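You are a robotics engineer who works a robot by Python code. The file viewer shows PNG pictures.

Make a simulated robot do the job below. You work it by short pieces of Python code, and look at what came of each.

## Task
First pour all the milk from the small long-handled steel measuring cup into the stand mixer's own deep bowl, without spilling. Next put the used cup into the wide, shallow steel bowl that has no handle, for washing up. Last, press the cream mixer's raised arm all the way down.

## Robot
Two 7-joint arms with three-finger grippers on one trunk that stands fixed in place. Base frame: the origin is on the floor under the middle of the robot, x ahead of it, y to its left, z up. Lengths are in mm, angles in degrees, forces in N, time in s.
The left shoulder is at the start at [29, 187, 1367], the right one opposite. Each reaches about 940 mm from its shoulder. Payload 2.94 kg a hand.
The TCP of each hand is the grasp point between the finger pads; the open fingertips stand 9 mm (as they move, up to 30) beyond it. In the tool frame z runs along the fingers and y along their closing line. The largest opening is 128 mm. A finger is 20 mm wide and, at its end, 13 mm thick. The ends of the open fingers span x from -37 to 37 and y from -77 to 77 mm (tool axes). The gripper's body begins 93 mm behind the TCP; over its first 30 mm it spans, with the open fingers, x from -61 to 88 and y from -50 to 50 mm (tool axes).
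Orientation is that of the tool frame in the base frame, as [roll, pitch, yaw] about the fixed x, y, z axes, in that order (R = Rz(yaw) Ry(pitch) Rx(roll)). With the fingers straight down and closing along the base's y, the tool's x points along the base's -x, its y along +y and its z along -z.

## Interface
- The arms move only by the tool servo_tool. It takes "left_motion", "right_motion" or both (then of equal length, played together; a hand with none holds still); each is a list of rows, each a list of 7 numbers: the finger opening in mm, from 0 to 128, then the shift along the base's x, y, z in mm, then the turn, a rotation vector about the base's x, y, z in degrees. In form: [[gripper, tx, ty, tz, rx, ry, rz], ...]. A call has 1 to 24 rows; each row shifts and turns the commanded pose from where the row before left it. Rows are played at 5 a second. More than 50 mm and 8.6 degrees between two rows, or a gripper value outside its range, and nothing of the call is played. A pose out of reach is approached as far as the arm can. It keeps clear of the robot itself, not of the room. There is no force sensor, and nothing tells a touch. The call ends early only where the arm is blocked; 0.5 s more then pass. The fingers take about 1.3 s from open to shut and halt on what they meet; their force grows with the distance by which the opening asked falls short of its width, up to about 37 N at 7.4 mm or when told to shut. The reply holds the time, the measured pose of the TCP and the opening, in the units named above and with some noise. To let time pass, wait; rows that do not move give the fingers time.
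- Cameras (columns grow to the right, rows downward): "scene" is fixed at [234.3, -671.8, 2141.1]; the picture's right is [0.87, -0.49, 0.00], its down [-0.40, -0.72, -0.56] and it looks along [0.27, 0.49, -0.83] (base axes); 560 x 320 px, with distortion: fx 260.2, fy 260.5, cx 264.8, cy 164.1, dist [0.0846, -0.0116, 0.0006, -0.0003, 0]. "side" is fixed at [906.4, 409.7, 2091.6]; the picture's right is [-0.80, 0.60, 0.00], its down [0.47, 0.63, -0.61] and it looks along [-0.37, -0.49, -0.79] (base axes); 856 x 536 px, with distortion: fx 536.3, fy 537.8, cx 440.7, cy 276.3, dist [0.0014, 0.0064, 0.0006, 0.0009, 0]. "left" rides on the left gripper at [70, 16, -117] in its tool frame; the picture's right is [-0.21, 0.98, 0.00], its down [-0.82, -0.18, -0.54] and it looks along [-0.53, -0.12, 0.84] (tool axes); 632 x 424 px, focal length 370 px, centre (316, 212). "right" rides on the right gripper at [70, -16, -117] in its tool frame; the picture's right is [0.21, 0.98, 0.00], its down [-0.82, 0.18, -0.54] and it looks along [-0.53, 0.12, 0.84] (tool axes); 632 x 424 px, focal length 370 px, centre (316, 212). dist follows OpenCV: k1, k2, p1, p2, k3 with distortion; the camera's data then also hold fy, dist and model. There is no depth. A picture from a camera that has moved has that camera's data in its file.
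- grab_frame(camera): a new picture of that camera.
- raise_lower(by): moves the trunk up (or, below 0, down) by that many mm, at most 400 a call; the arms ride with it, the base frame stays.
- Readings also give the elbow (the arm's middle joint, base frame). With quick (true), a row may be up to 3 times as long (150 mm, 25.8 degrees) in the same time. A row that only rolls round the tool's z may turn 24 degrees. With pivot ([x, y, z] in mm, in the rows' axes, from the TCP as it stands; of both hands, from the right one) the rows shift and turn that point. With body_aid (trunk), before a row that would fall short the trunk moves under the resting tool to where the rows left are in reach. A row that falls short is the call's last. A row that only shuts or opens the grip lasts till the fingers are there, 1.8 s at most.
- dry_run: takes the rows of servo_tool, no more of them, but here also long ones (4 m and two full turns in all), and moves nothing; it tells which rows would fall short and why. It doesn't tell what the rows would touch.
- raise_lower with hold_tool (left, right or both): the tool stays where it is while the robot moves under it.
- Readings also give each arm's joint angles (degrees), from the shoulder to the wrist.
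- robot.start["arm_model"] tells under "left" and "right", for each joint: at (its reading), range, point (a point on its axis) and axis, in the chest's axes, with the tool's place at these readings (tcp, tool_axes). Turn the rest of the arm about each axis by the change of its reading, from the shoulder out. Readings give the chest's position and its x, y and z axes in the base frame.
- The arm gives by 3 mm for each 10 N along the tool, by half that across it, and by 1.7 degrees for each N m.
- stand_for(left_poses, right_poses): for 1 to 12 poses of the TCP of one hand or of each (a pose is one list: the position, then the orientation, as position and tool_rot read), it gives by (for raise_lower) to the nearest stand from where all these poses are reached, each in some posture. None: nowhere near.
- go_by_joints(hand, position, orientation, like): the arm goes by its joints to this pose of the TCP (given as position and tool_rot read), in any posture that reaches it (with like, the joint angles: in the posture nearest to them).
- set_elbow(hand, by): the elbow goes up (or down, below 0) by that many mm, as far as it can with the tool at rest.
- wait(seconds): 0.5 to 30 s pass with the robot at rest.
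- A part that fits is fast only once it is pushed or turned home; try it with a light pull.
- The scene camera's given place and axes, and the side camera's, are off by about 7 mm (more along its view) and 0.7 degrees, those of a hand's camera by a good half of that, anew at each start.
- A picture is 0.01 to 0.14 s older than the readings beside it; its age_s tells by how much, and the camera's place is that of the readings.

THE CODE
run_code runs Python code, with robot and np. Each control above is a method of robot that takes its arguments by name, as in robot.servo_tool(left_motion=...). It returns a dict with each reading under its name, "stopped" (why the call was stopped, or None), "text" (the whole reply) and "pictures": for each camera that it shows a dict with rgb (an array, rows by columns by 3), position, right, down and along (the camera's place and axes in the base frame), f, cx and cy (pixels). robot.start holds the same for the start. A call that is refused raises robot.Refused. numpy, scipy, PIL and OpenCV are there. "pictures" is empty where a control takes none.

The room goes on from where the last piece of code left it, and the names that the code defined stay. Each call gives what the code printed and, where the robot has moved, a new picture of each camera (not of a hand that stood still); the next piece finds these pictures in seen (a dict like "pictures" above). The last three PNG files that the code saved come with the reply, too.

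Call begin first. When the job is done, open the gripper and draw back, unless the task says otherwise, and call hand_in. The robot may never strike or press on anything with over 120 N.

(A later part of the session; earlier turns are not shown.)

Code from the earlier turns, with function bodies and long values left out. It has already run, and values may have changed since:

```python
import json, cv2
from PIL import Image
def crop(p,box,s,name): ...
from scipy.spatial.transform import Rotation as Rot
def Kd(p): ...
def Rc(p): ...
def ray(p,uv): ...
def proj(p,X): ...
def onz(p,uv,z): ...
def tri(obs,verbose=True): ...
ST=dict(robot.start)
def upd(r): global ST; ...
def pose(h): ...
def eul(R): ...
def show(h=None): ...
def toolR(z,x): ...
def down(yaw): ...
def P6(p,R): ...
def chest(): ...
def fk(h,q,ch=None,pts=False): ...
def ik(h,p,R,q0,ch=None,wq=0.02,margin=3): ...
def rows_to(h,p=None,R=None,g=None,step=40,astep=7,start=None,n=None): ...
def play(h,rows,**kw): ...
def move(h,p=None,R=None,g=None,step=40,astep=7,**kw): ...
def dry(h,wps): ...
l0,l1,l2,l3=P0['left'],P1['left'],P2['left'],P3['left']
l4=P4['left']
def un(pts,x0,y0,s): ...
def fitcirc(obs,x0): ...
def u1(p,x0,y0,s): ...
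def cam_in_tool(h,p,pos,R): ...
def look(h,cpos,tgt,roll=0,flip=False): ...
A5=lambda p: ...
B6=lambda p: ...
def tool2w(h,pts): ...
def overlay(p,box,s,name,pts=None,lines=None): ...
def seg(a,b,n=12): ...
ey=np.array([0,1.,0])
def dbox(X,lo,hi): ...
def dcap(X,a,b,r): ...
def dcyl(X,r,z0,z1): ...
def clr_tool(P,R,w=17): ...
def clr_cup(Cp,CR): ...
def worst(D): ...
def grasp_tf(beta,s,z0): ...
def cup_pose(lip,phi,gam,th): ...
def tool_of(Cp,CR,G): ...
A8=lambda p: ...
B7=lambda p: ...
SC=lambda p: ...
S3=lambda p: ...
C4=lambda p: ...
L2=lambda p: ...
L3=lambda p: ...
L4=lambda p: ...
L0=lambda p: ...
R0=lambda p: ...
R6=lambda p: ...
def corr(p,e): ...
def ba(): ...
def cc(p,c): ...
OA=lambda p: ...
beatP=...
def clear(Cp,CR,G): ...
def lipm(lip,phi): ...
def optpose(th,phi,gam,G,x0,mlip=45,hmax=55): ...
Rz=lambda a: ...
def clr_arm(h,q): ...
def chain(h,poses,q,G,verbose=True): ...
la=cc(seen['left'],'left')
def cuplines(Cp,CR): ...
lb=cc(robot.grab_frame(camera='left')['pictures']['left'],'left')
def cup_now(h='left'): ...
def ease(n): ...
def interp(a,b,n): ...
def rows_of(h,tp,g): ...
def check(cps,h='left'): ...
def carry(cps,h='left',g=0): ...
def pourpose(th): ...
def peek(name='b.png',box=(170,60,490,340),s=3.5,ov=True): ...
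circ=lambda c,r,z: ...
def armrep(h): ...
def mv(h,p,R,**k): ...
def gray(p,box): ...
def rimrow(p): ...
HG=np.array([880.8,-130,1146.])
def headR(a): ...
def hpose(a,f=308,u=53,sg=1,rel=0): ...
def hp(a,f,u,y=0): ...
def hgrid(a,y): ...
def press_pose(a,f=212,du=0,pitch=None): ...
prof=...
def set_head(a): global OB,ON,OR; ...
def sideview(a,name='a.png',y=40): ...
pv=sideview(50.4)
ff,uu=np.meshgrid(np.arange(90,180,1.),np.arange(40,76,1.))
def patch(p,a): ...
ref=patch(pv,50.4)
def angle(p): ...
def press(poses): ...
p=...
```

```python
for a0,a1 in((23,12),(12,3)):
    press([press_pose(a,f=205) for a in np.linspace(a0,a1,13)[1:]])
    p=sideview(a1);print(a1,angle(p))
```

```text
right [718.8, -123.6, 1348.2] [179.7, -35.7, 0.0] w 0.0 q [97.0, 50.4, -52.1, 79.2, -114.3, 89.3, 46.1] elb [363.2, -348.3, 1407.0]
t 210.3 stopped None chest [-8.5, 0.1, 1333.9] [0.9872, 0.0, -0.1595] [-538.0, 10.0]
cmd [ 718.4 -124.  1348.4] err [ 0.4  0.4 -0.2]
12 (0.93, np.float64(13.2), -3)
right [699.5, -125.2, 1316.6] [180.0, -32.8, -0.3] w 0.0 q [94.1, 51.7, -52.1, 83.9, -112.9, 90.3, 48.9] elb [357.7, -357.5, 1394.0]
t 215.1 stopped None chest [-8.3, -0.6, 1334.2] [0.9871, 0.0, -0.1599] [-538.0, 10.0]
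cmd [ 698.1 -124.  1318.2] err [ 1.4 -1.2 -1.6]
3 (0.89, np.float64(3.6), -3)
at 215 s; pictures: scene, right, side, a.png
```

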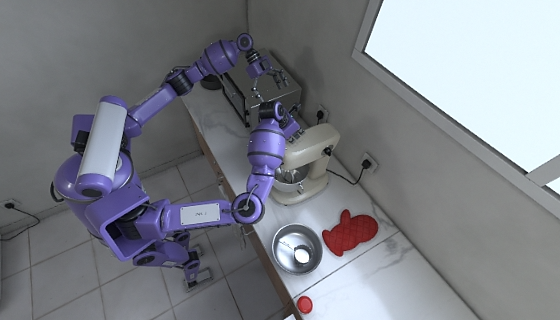

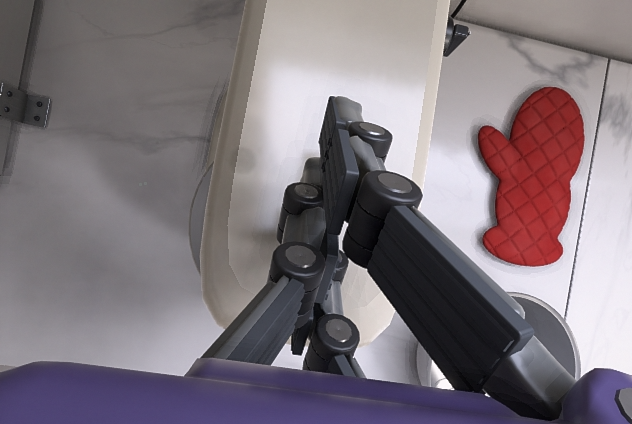

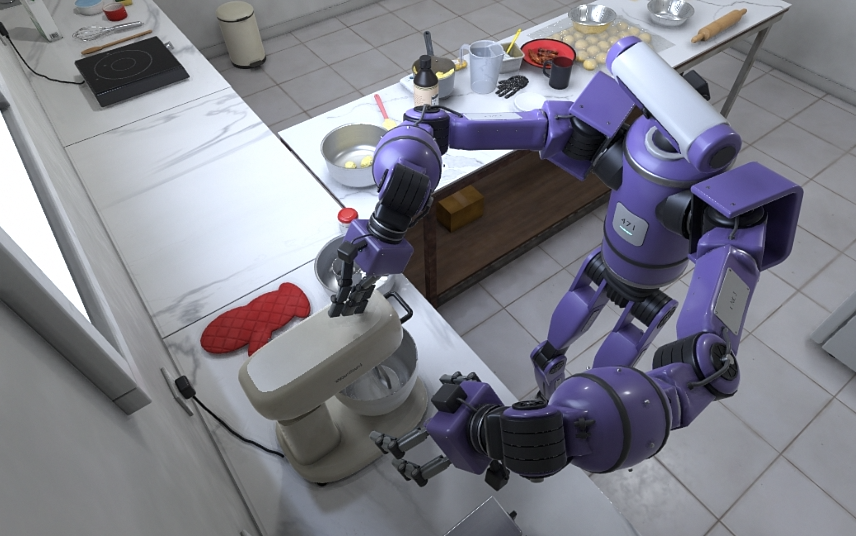

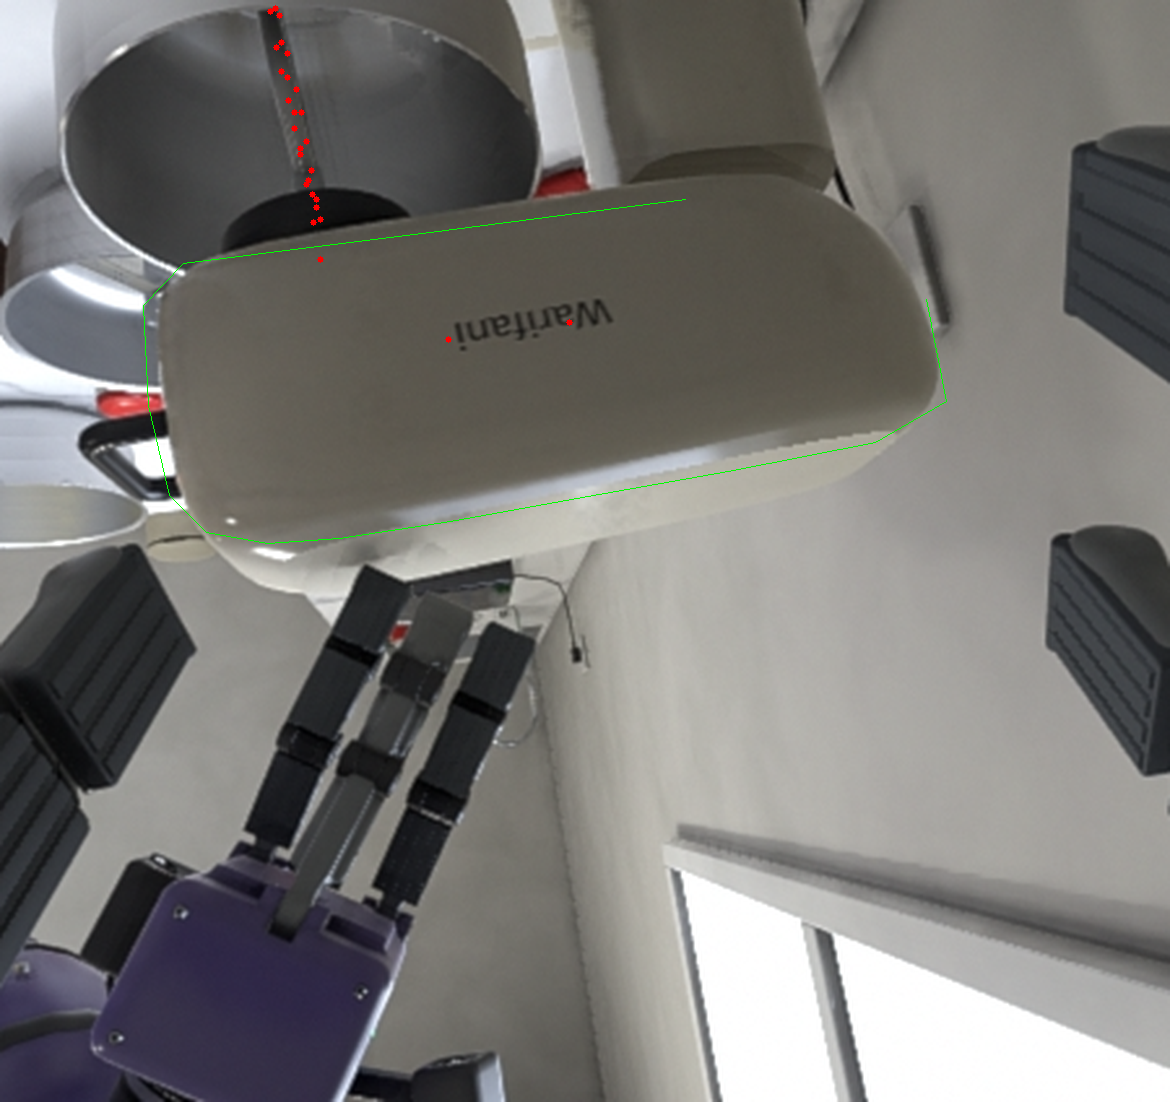

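```python
z0=ST['right_position'][2];cmd=0;log=[]
for i in range(9):
    play('right',[[0,-0.8,0,-1.5,0,0,0]]*2+[[0,0,0,0,0,0,0]]);cmd+=3
    p=cc(robot.grab_frame(camera='left')['pictures']['left'],'left');a=angle(p)
    lag=cmd-(z0-ST['right_position'][2]);print(cmd,ST['right_position'],ST['right_tool_rot'],'lag',round(lag,1),a,ST['stopped'])
    if lag>5 or ST['stopped']:break
p=sideview(0)
```

```text
3 [695.7, -124.9, 1313.6] [-180.0, -33.0, -0.4] lag 0.0 (0.86, np.float64(-1.2), -3) None
6 [696.1, -126.1, 1312.0] [-180.0, -33.0, -0.4] lag 1.4 (0.85, np.float64(-0.8), -2) None
9 [692.4, -125.5, 1309.3] [-180.0, -33.0, -0.4] lag 1.7 (0.85, np.float64(-0.8), -2) None
12 [691.6, -124.8, 1304.1] [-180.0, -33.0, -0.4] lag -0.5 (0.86, np.float64(-0.8), -2) None
15 [690.6, -125.8, 1301.3] [-180.0, -33.0, -0.4] lag -0.3 (0.86, np.float64(-1.2), -3) None
18 [689.3, -124.5, 1299.0] [-180.0, -33.0, -0.4] lag 0.4 (0.85, np.float64(-0.8), -2) None
21 [687.4, -125.2, 1298.6] [-179.9, -33.2, -0.4] lag 3.0 (0.85, np.float64(-1.2), -3) None
24 [687.5, -125.8, 1297.6] [-179.8, -33.6, -0.4] lag 5.0 (0.85, np.float64(-0.8), -2) None
27 [687.0, -125.7, 1299.1] [-179.7, -33.9, -0.5] lag 9.5 (0.87, np.float64(-0.8), -2) None
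at 242 s; pictures: scene, right, side, a.png
```

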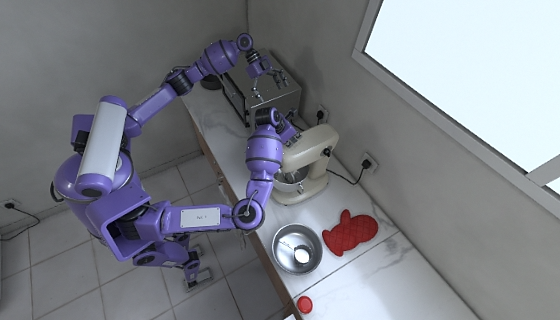

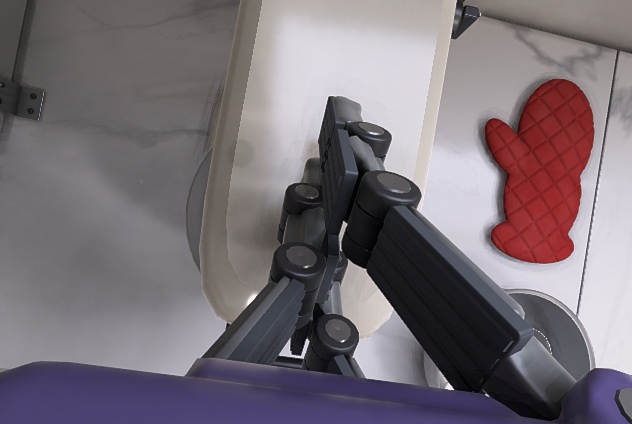

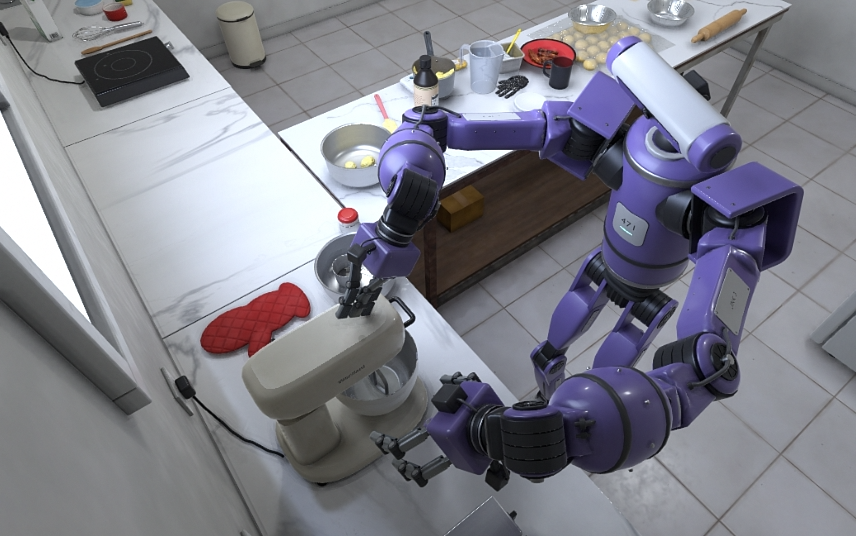

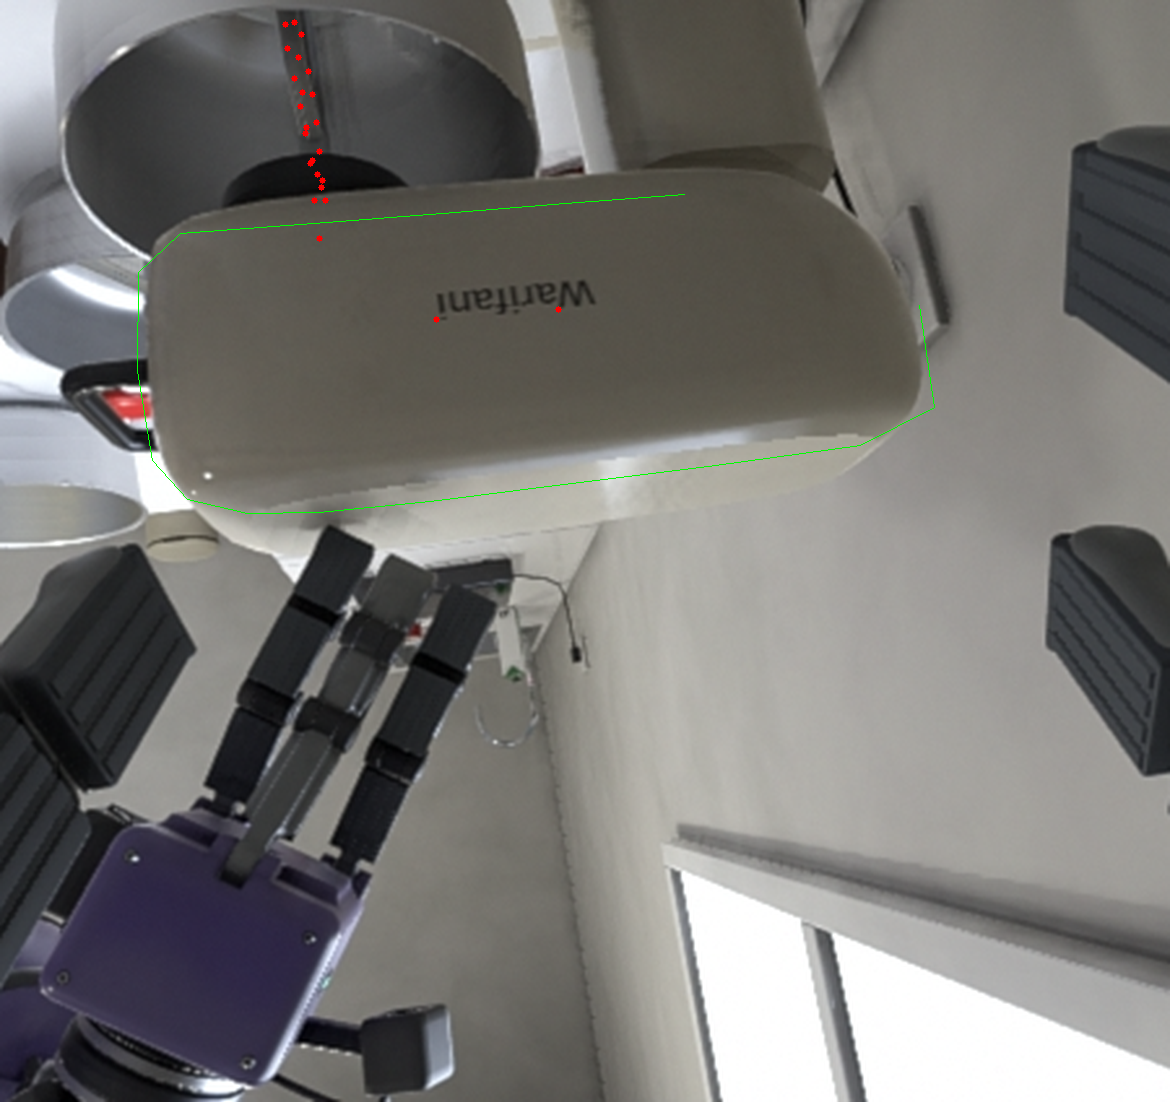

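```python
set_head(0)
play('right',[[0,0,0,5,0,0,0]]*4+[[0,-5,0,15,0,0,0]]*4);show('right')
P,R=pose('right');mv('right',(520,-280,1420),R);play('right',[[128,0,0,0,0,0,0]])
upd(robot.wait(seconds=3))
p=sideview(0);print(angle(p))
crop(robot.grab_frame(camera='side')['pictures']['side'],(180,190,560,536),3,'b.png')
crop(robot.grab_frame(camera='scene')['pictures']['scene'],(190,40,400,320),4,'c.png')
```

```text
right [666.0, -125.8, 1369.2] [179.9, -32.9, -0.3] w 0.0 q [97.8, 54.3, -49.7, 87.7, -109.2, 96.2, 50.6] elb [351.7, -366.7, 1421.2]
t 246.9 stopped None chest [-7.4, 0.6, 1334.2] [0.9872, 0.0, -0.1597] [-538.0, 10.0]
right [517.9, -279.6, 1421.5] [180.0, -33.0, -0.4] w 0.0 q [88.4, 84.5, -34.8, 109.8, -90.6, 99.8, 47.3] elb [210.3, -500.3, 1439.9]
t 249.3 stopped None chest [-7.2, 0.7, 1334.2] [0.9871, 0.0, -0.1599] [-538.0, 10.0]
arm clr (385.6, 'bulb', 'head') tool (184.7, 'fing', 'head')
(0.86, np.float64(-0.8), -2)
at 254 s; pictures: scene, right, side, a.png, b.png, c.png
```

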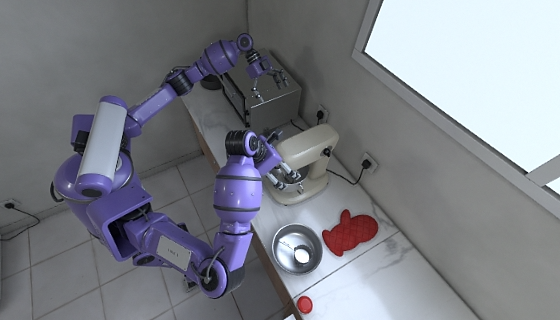

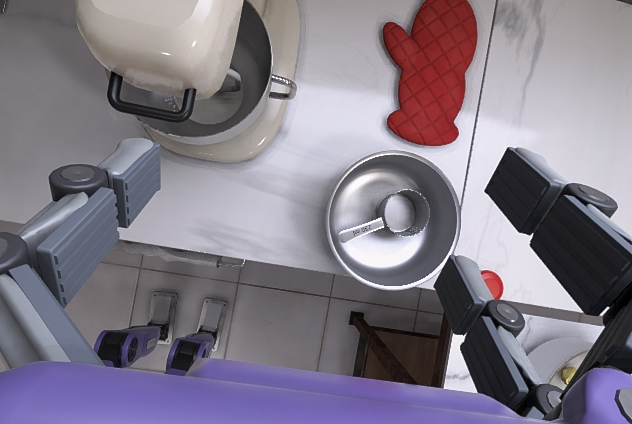

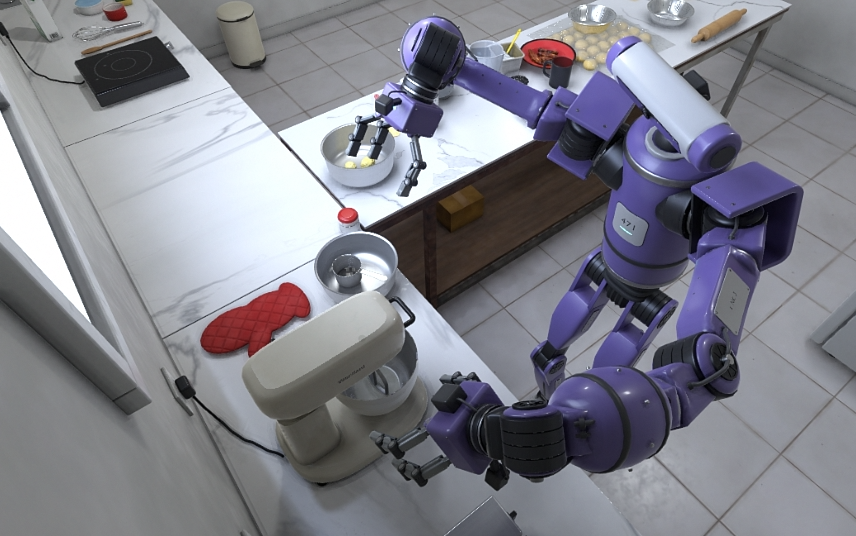

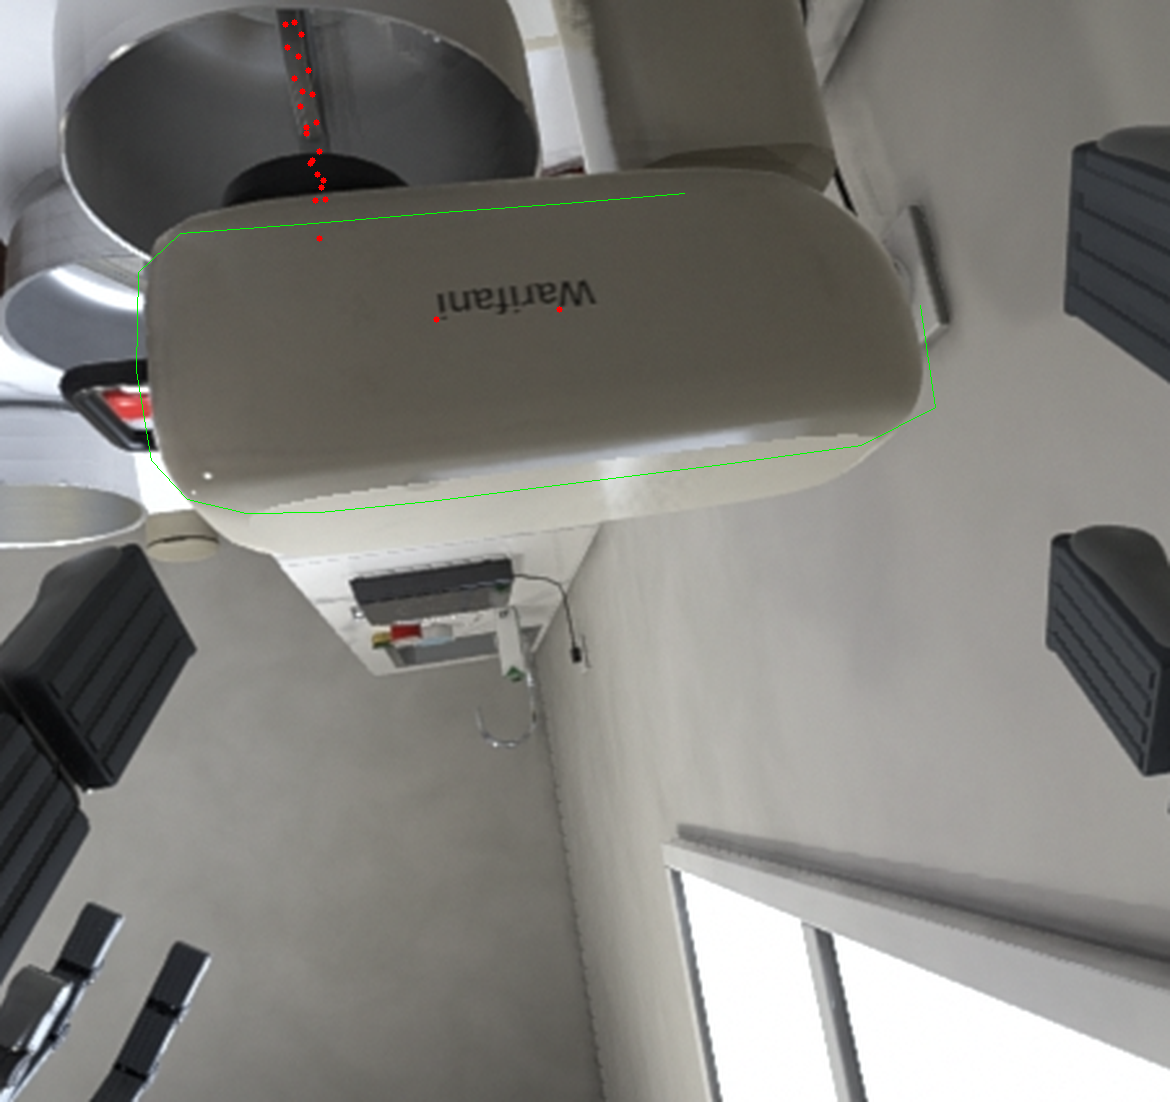

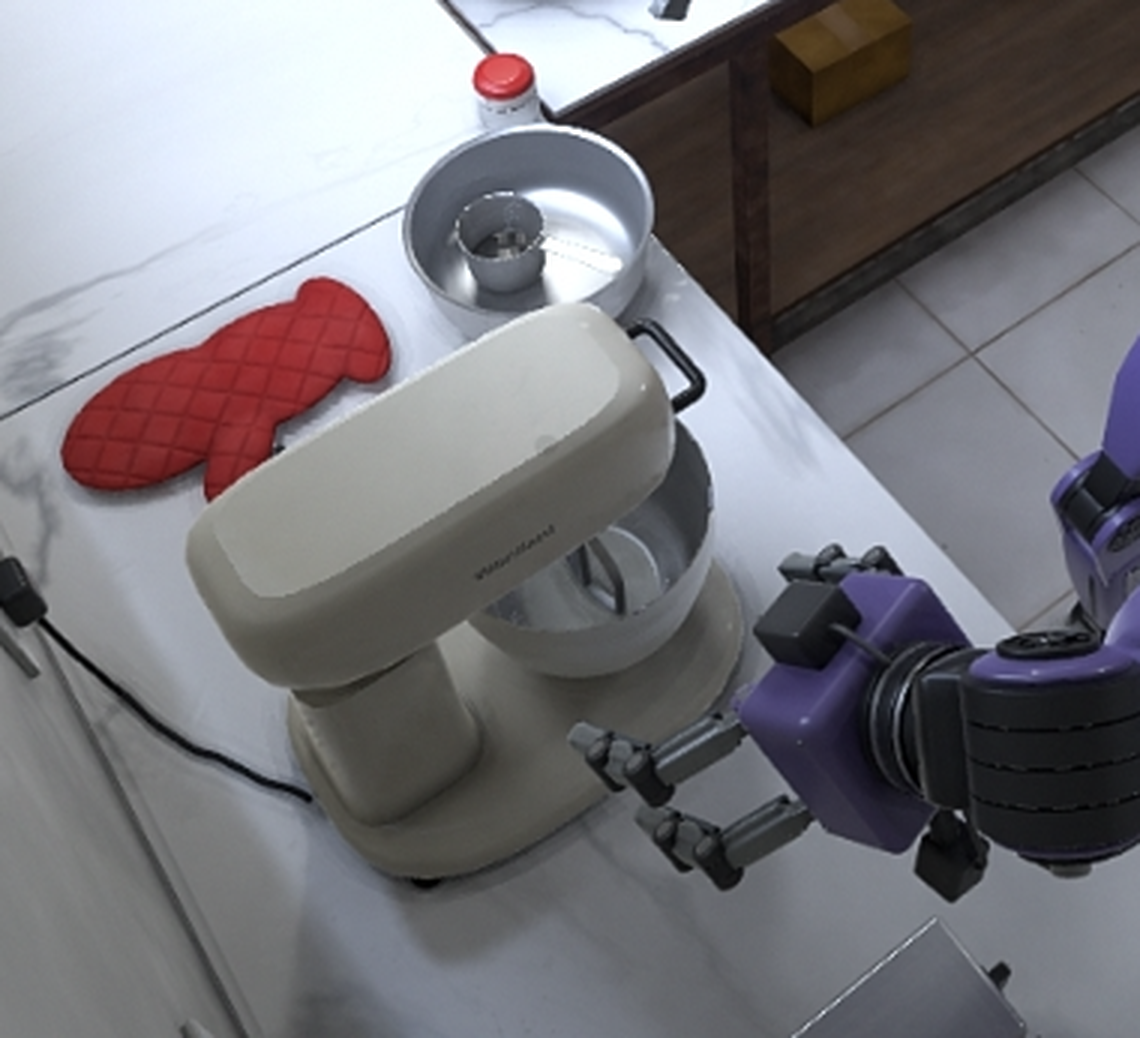

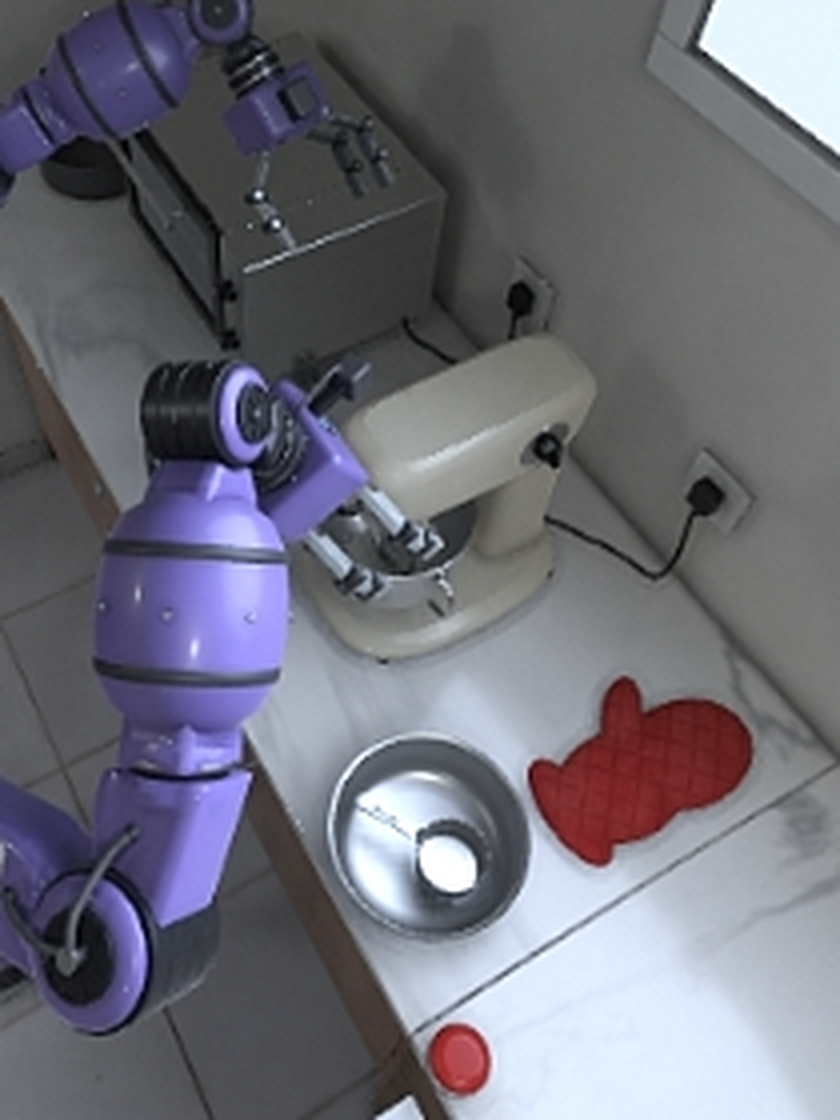

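```python
Rl=Rot.from_euler('xyz',[180,15,125],degrees=True)
dry('left',[(np.array([500,220,1300.]),Rl)])
mv('left',(500,220,1300),Rl)
P,R=pose('right');mv('right',(450,-330,1400),R)
upd(robot.wait(seconds=2))
crop(robot.grab_frame(camera='left')['pictures']['left'],(150,60,520,400),3,'a.png')
crop(robot.grab_frame(camera='side')['pictures']['side'],(230,280,560,536),3.5,'b.png')
```

```text
every row is in reach
left [500.5, 220.4, 1299.1] [179.3, 15.0, 125.0] w 127.7 q [84.9, 80.0, -46.6, 106.3, 106.0, -93.9, -4.8] elb [235.8, 491.2, 1410.6]
t 255.6 stopped None chest [-7.5, 0.5, 1333.9] [0.987, 0.0, -0.1609] [-538.0, 10.0]
arm clr (349.1, 'bulb', 'oven') tool (133.1, 'fing', 'oven')
right [450.1, -328.1, 1399.6] [-180.0, -32.9, -0.4] w 127.9 q [75.6, 104.5, -28.4, 119.7, -79.5, 87.7, 43.2] elb [91.6, -535.5, 1460.4]
t 256.7 stopped None chest [-7.4, 0.1, 1334.4] [0.9868, -0.0001, -0.1619] [-538.0, 10.0]
arm clr (423.9, 'wr', 'head') tool (199.4, 'fing', 'head')
at 259 s; pictures: scene, right, left, side, a.png, b.png
```

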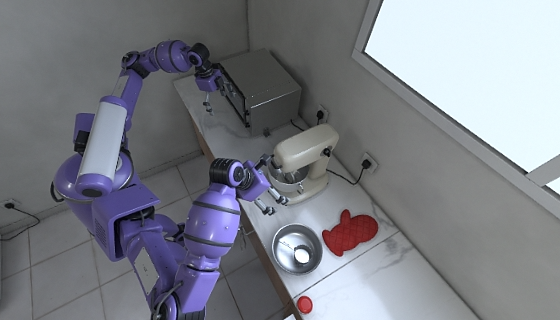

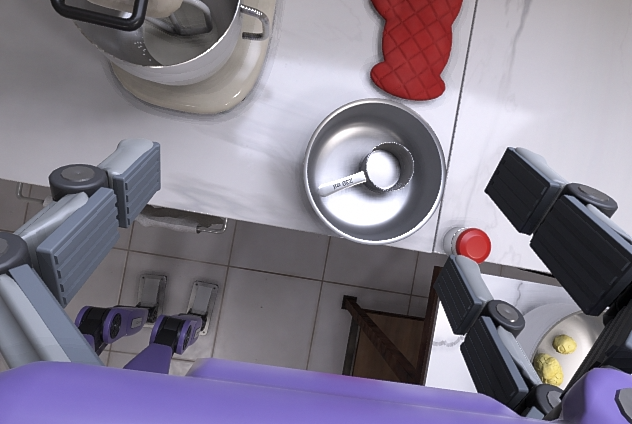

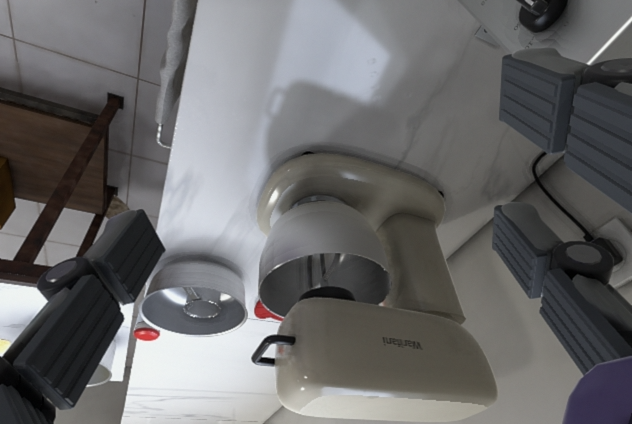

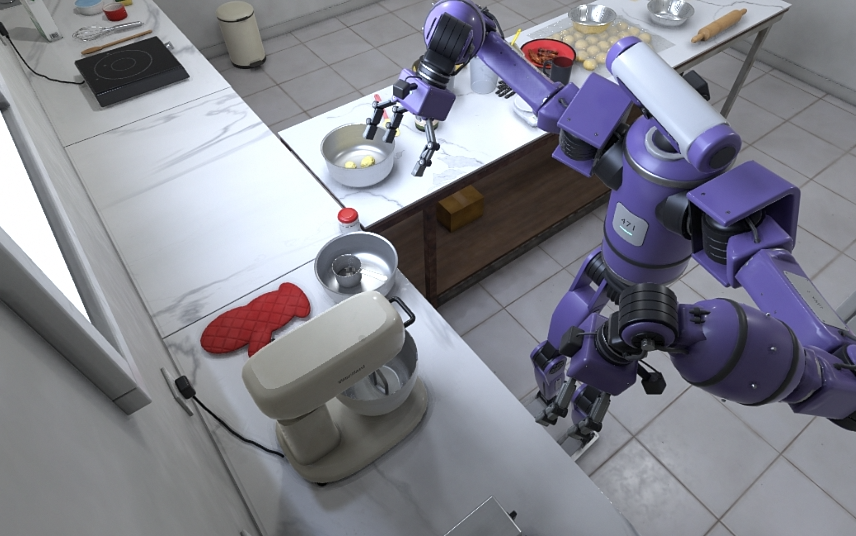

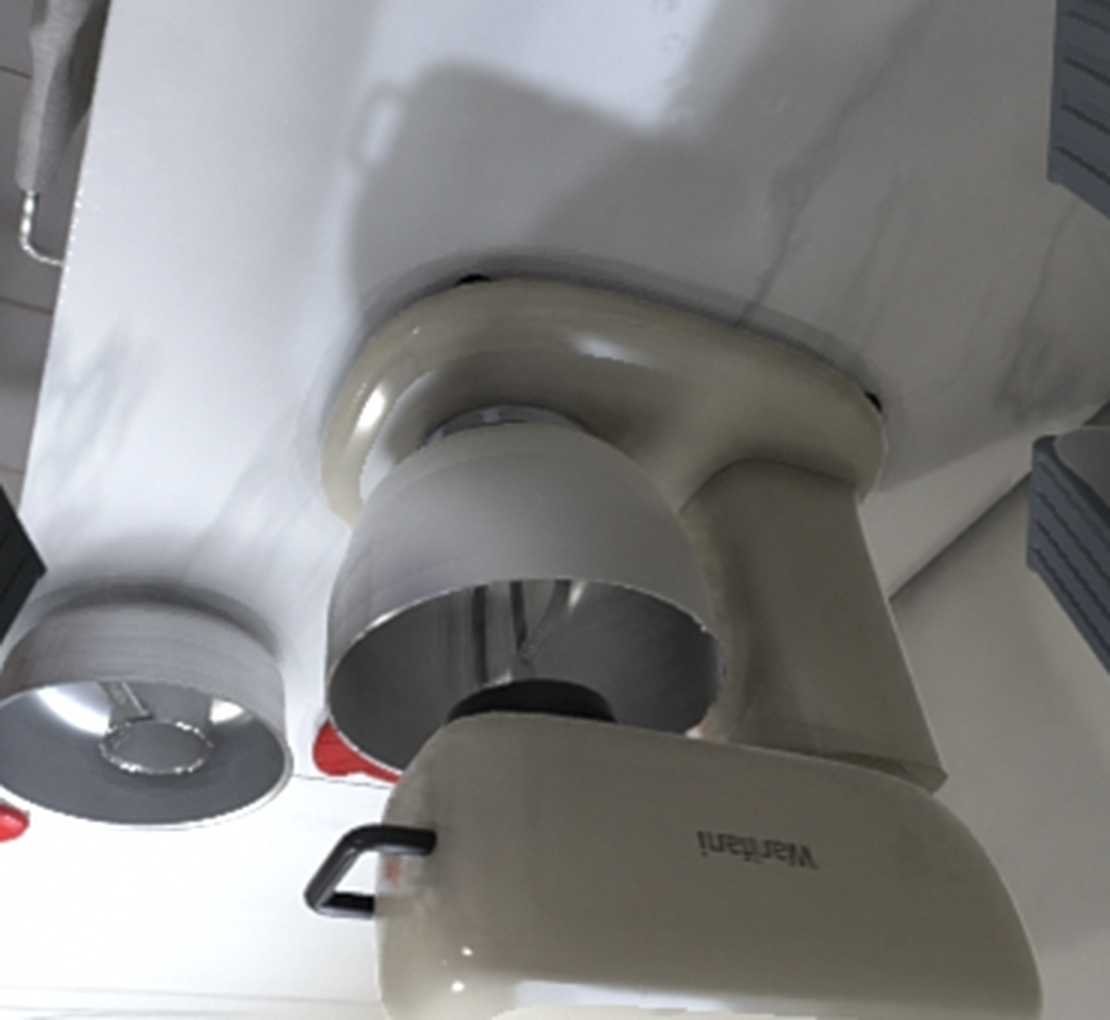

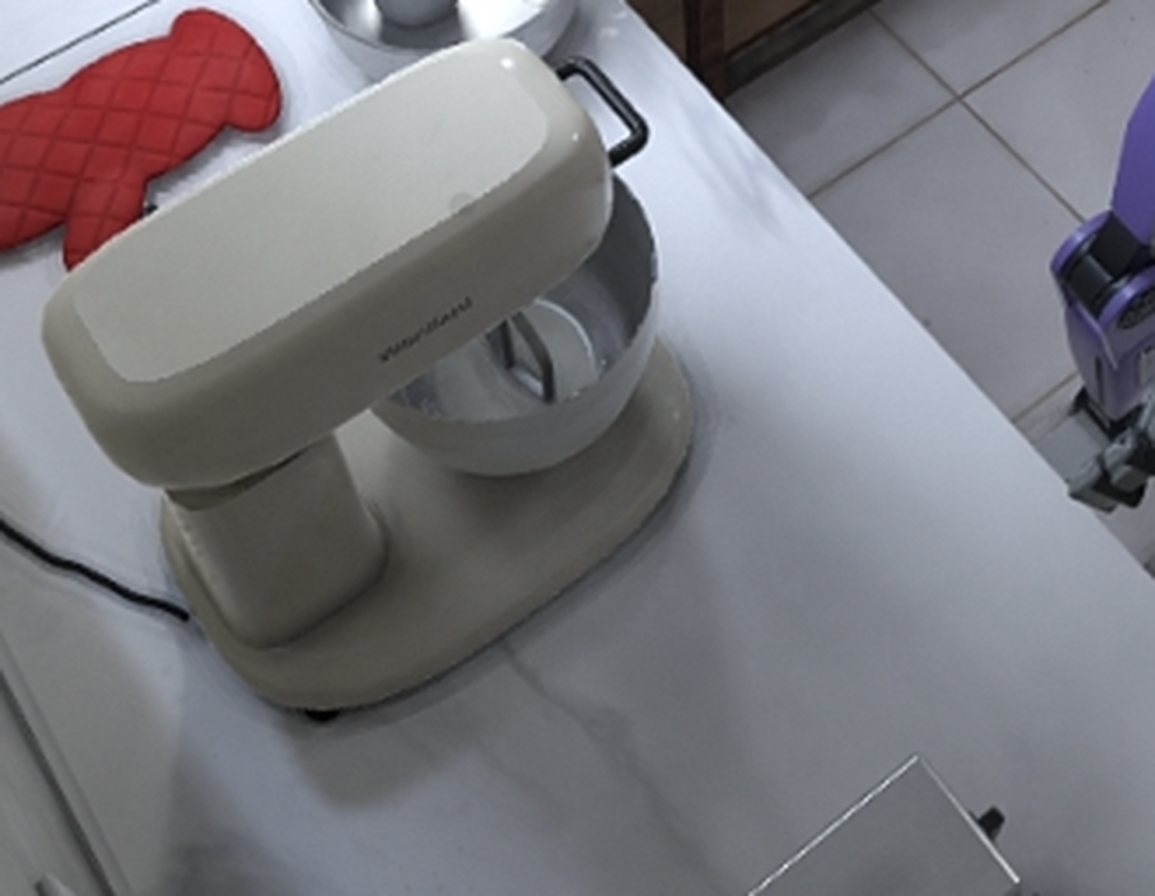

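```python
ps_=[robot.grab_frame(camera='left')['pictures']['left'] for _ in range(5)]
im=np.mean([p['rgb'].astype(float) for p in ps_],0)[0:150,300:480]
g=im-cv2.GaussianBlur(im,(0,0),6)
Image.fromarray(np.hstack([im,np.clip(128+g*8,0,255)]).astype(np.uint8)).resize((1440,600),Image.LANCZOS).save('a.png')
pc=cc(ps_[0],'left');print(onz(pc,(372,75),912),onz(pc,(376,75),912),onz(pc,(407,95),912))
```

```text
[654.5 121.6 912. ] [659.6 123.6 912. ] [717.3 113.6 912. ]
at 259 s; pictures: a.png
```

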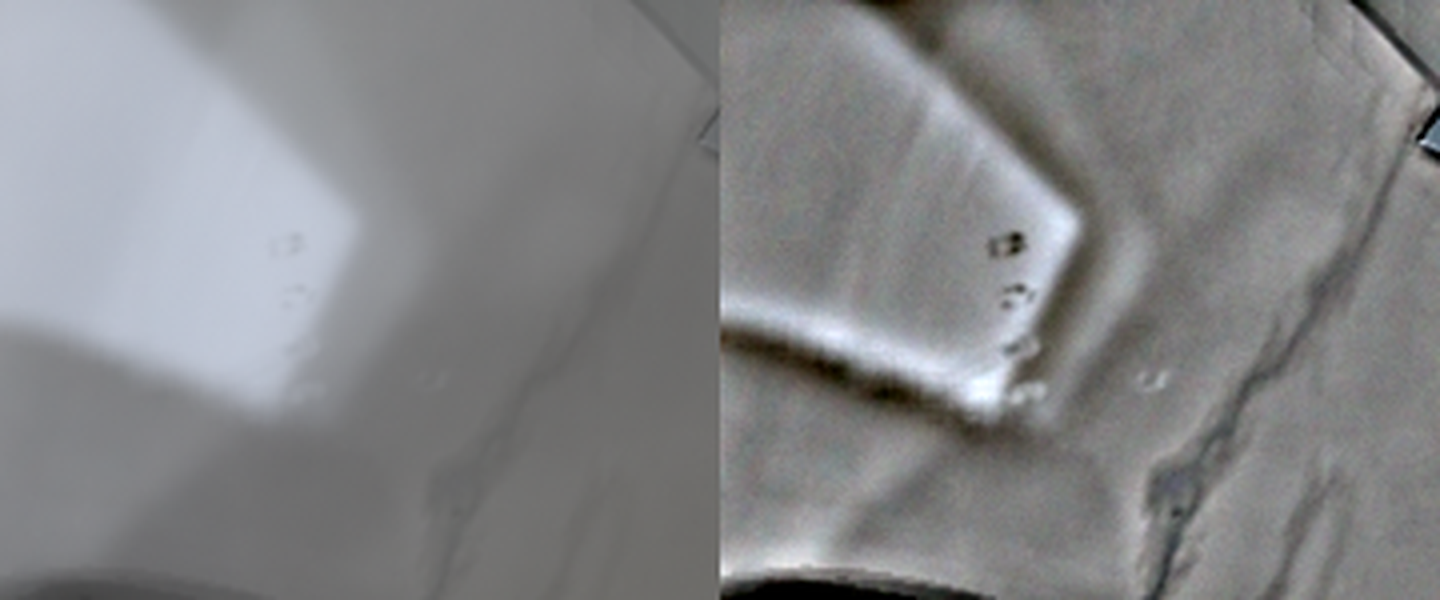

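```python
xs,ys=np.meshgrid(np.arange(600,760,.4),np.arange(50,180,.4))
def top(p,img=None):
    uv=proj(p,np.c_[xs.ravel(),ys.ravel(),np.full(xs.size,912.)]).astype(np.float32)
    im=(p['rgb'] if img is None else img).astype(np.float32);g=im-cv2.GaussianBlur(im,(0,0),6)
    return np.clip(128+8*cv2.remap(g,uv[:,0].reshape(xs.shape),uv[:,1].reshape(xs.shape),cv2.INTER_LINEAR),0,255).astype(np.uint8)
T=[top(pc,np.mean([p['rgb'].astype(float) for p in ps_],0)),top(cc(l2,'left')),top(cc(l3,'left')),top(cc(l4,'left')),top(la),top(lb)]
Image.fromarray(np.vstack([np.hstack(T[:3]),np.hstack(T[3:])])).save('a.png')
```

```text
at 259 s; pictures: a.png
```

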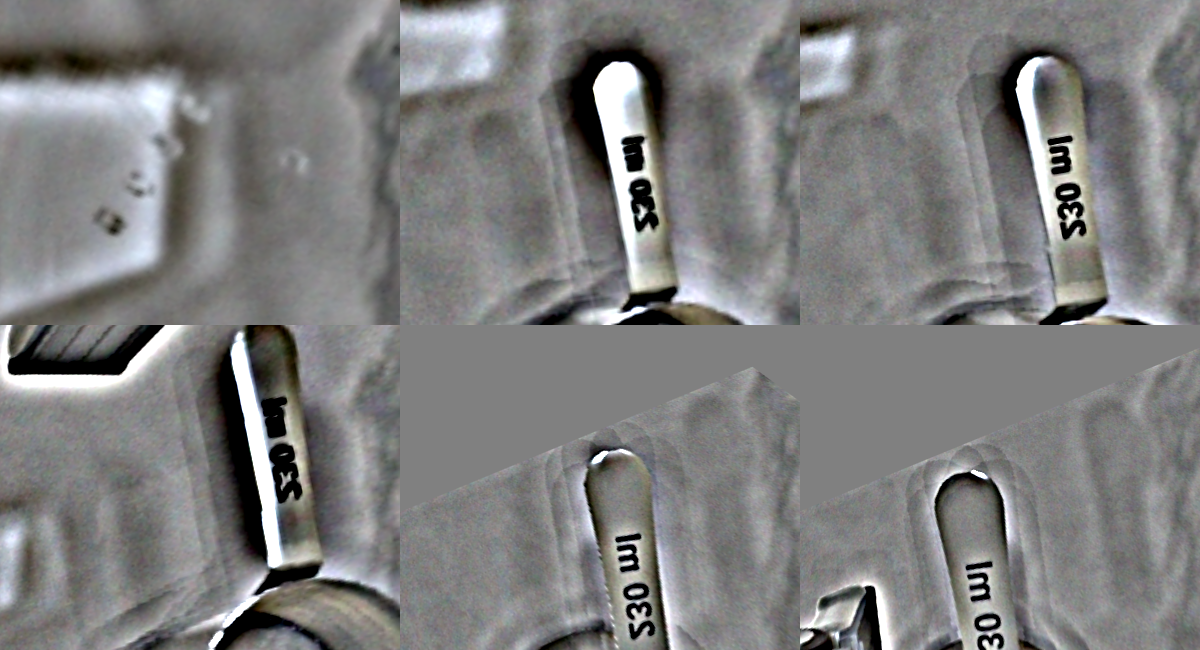

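Request:
hand_in()

```text
Handed in.
```

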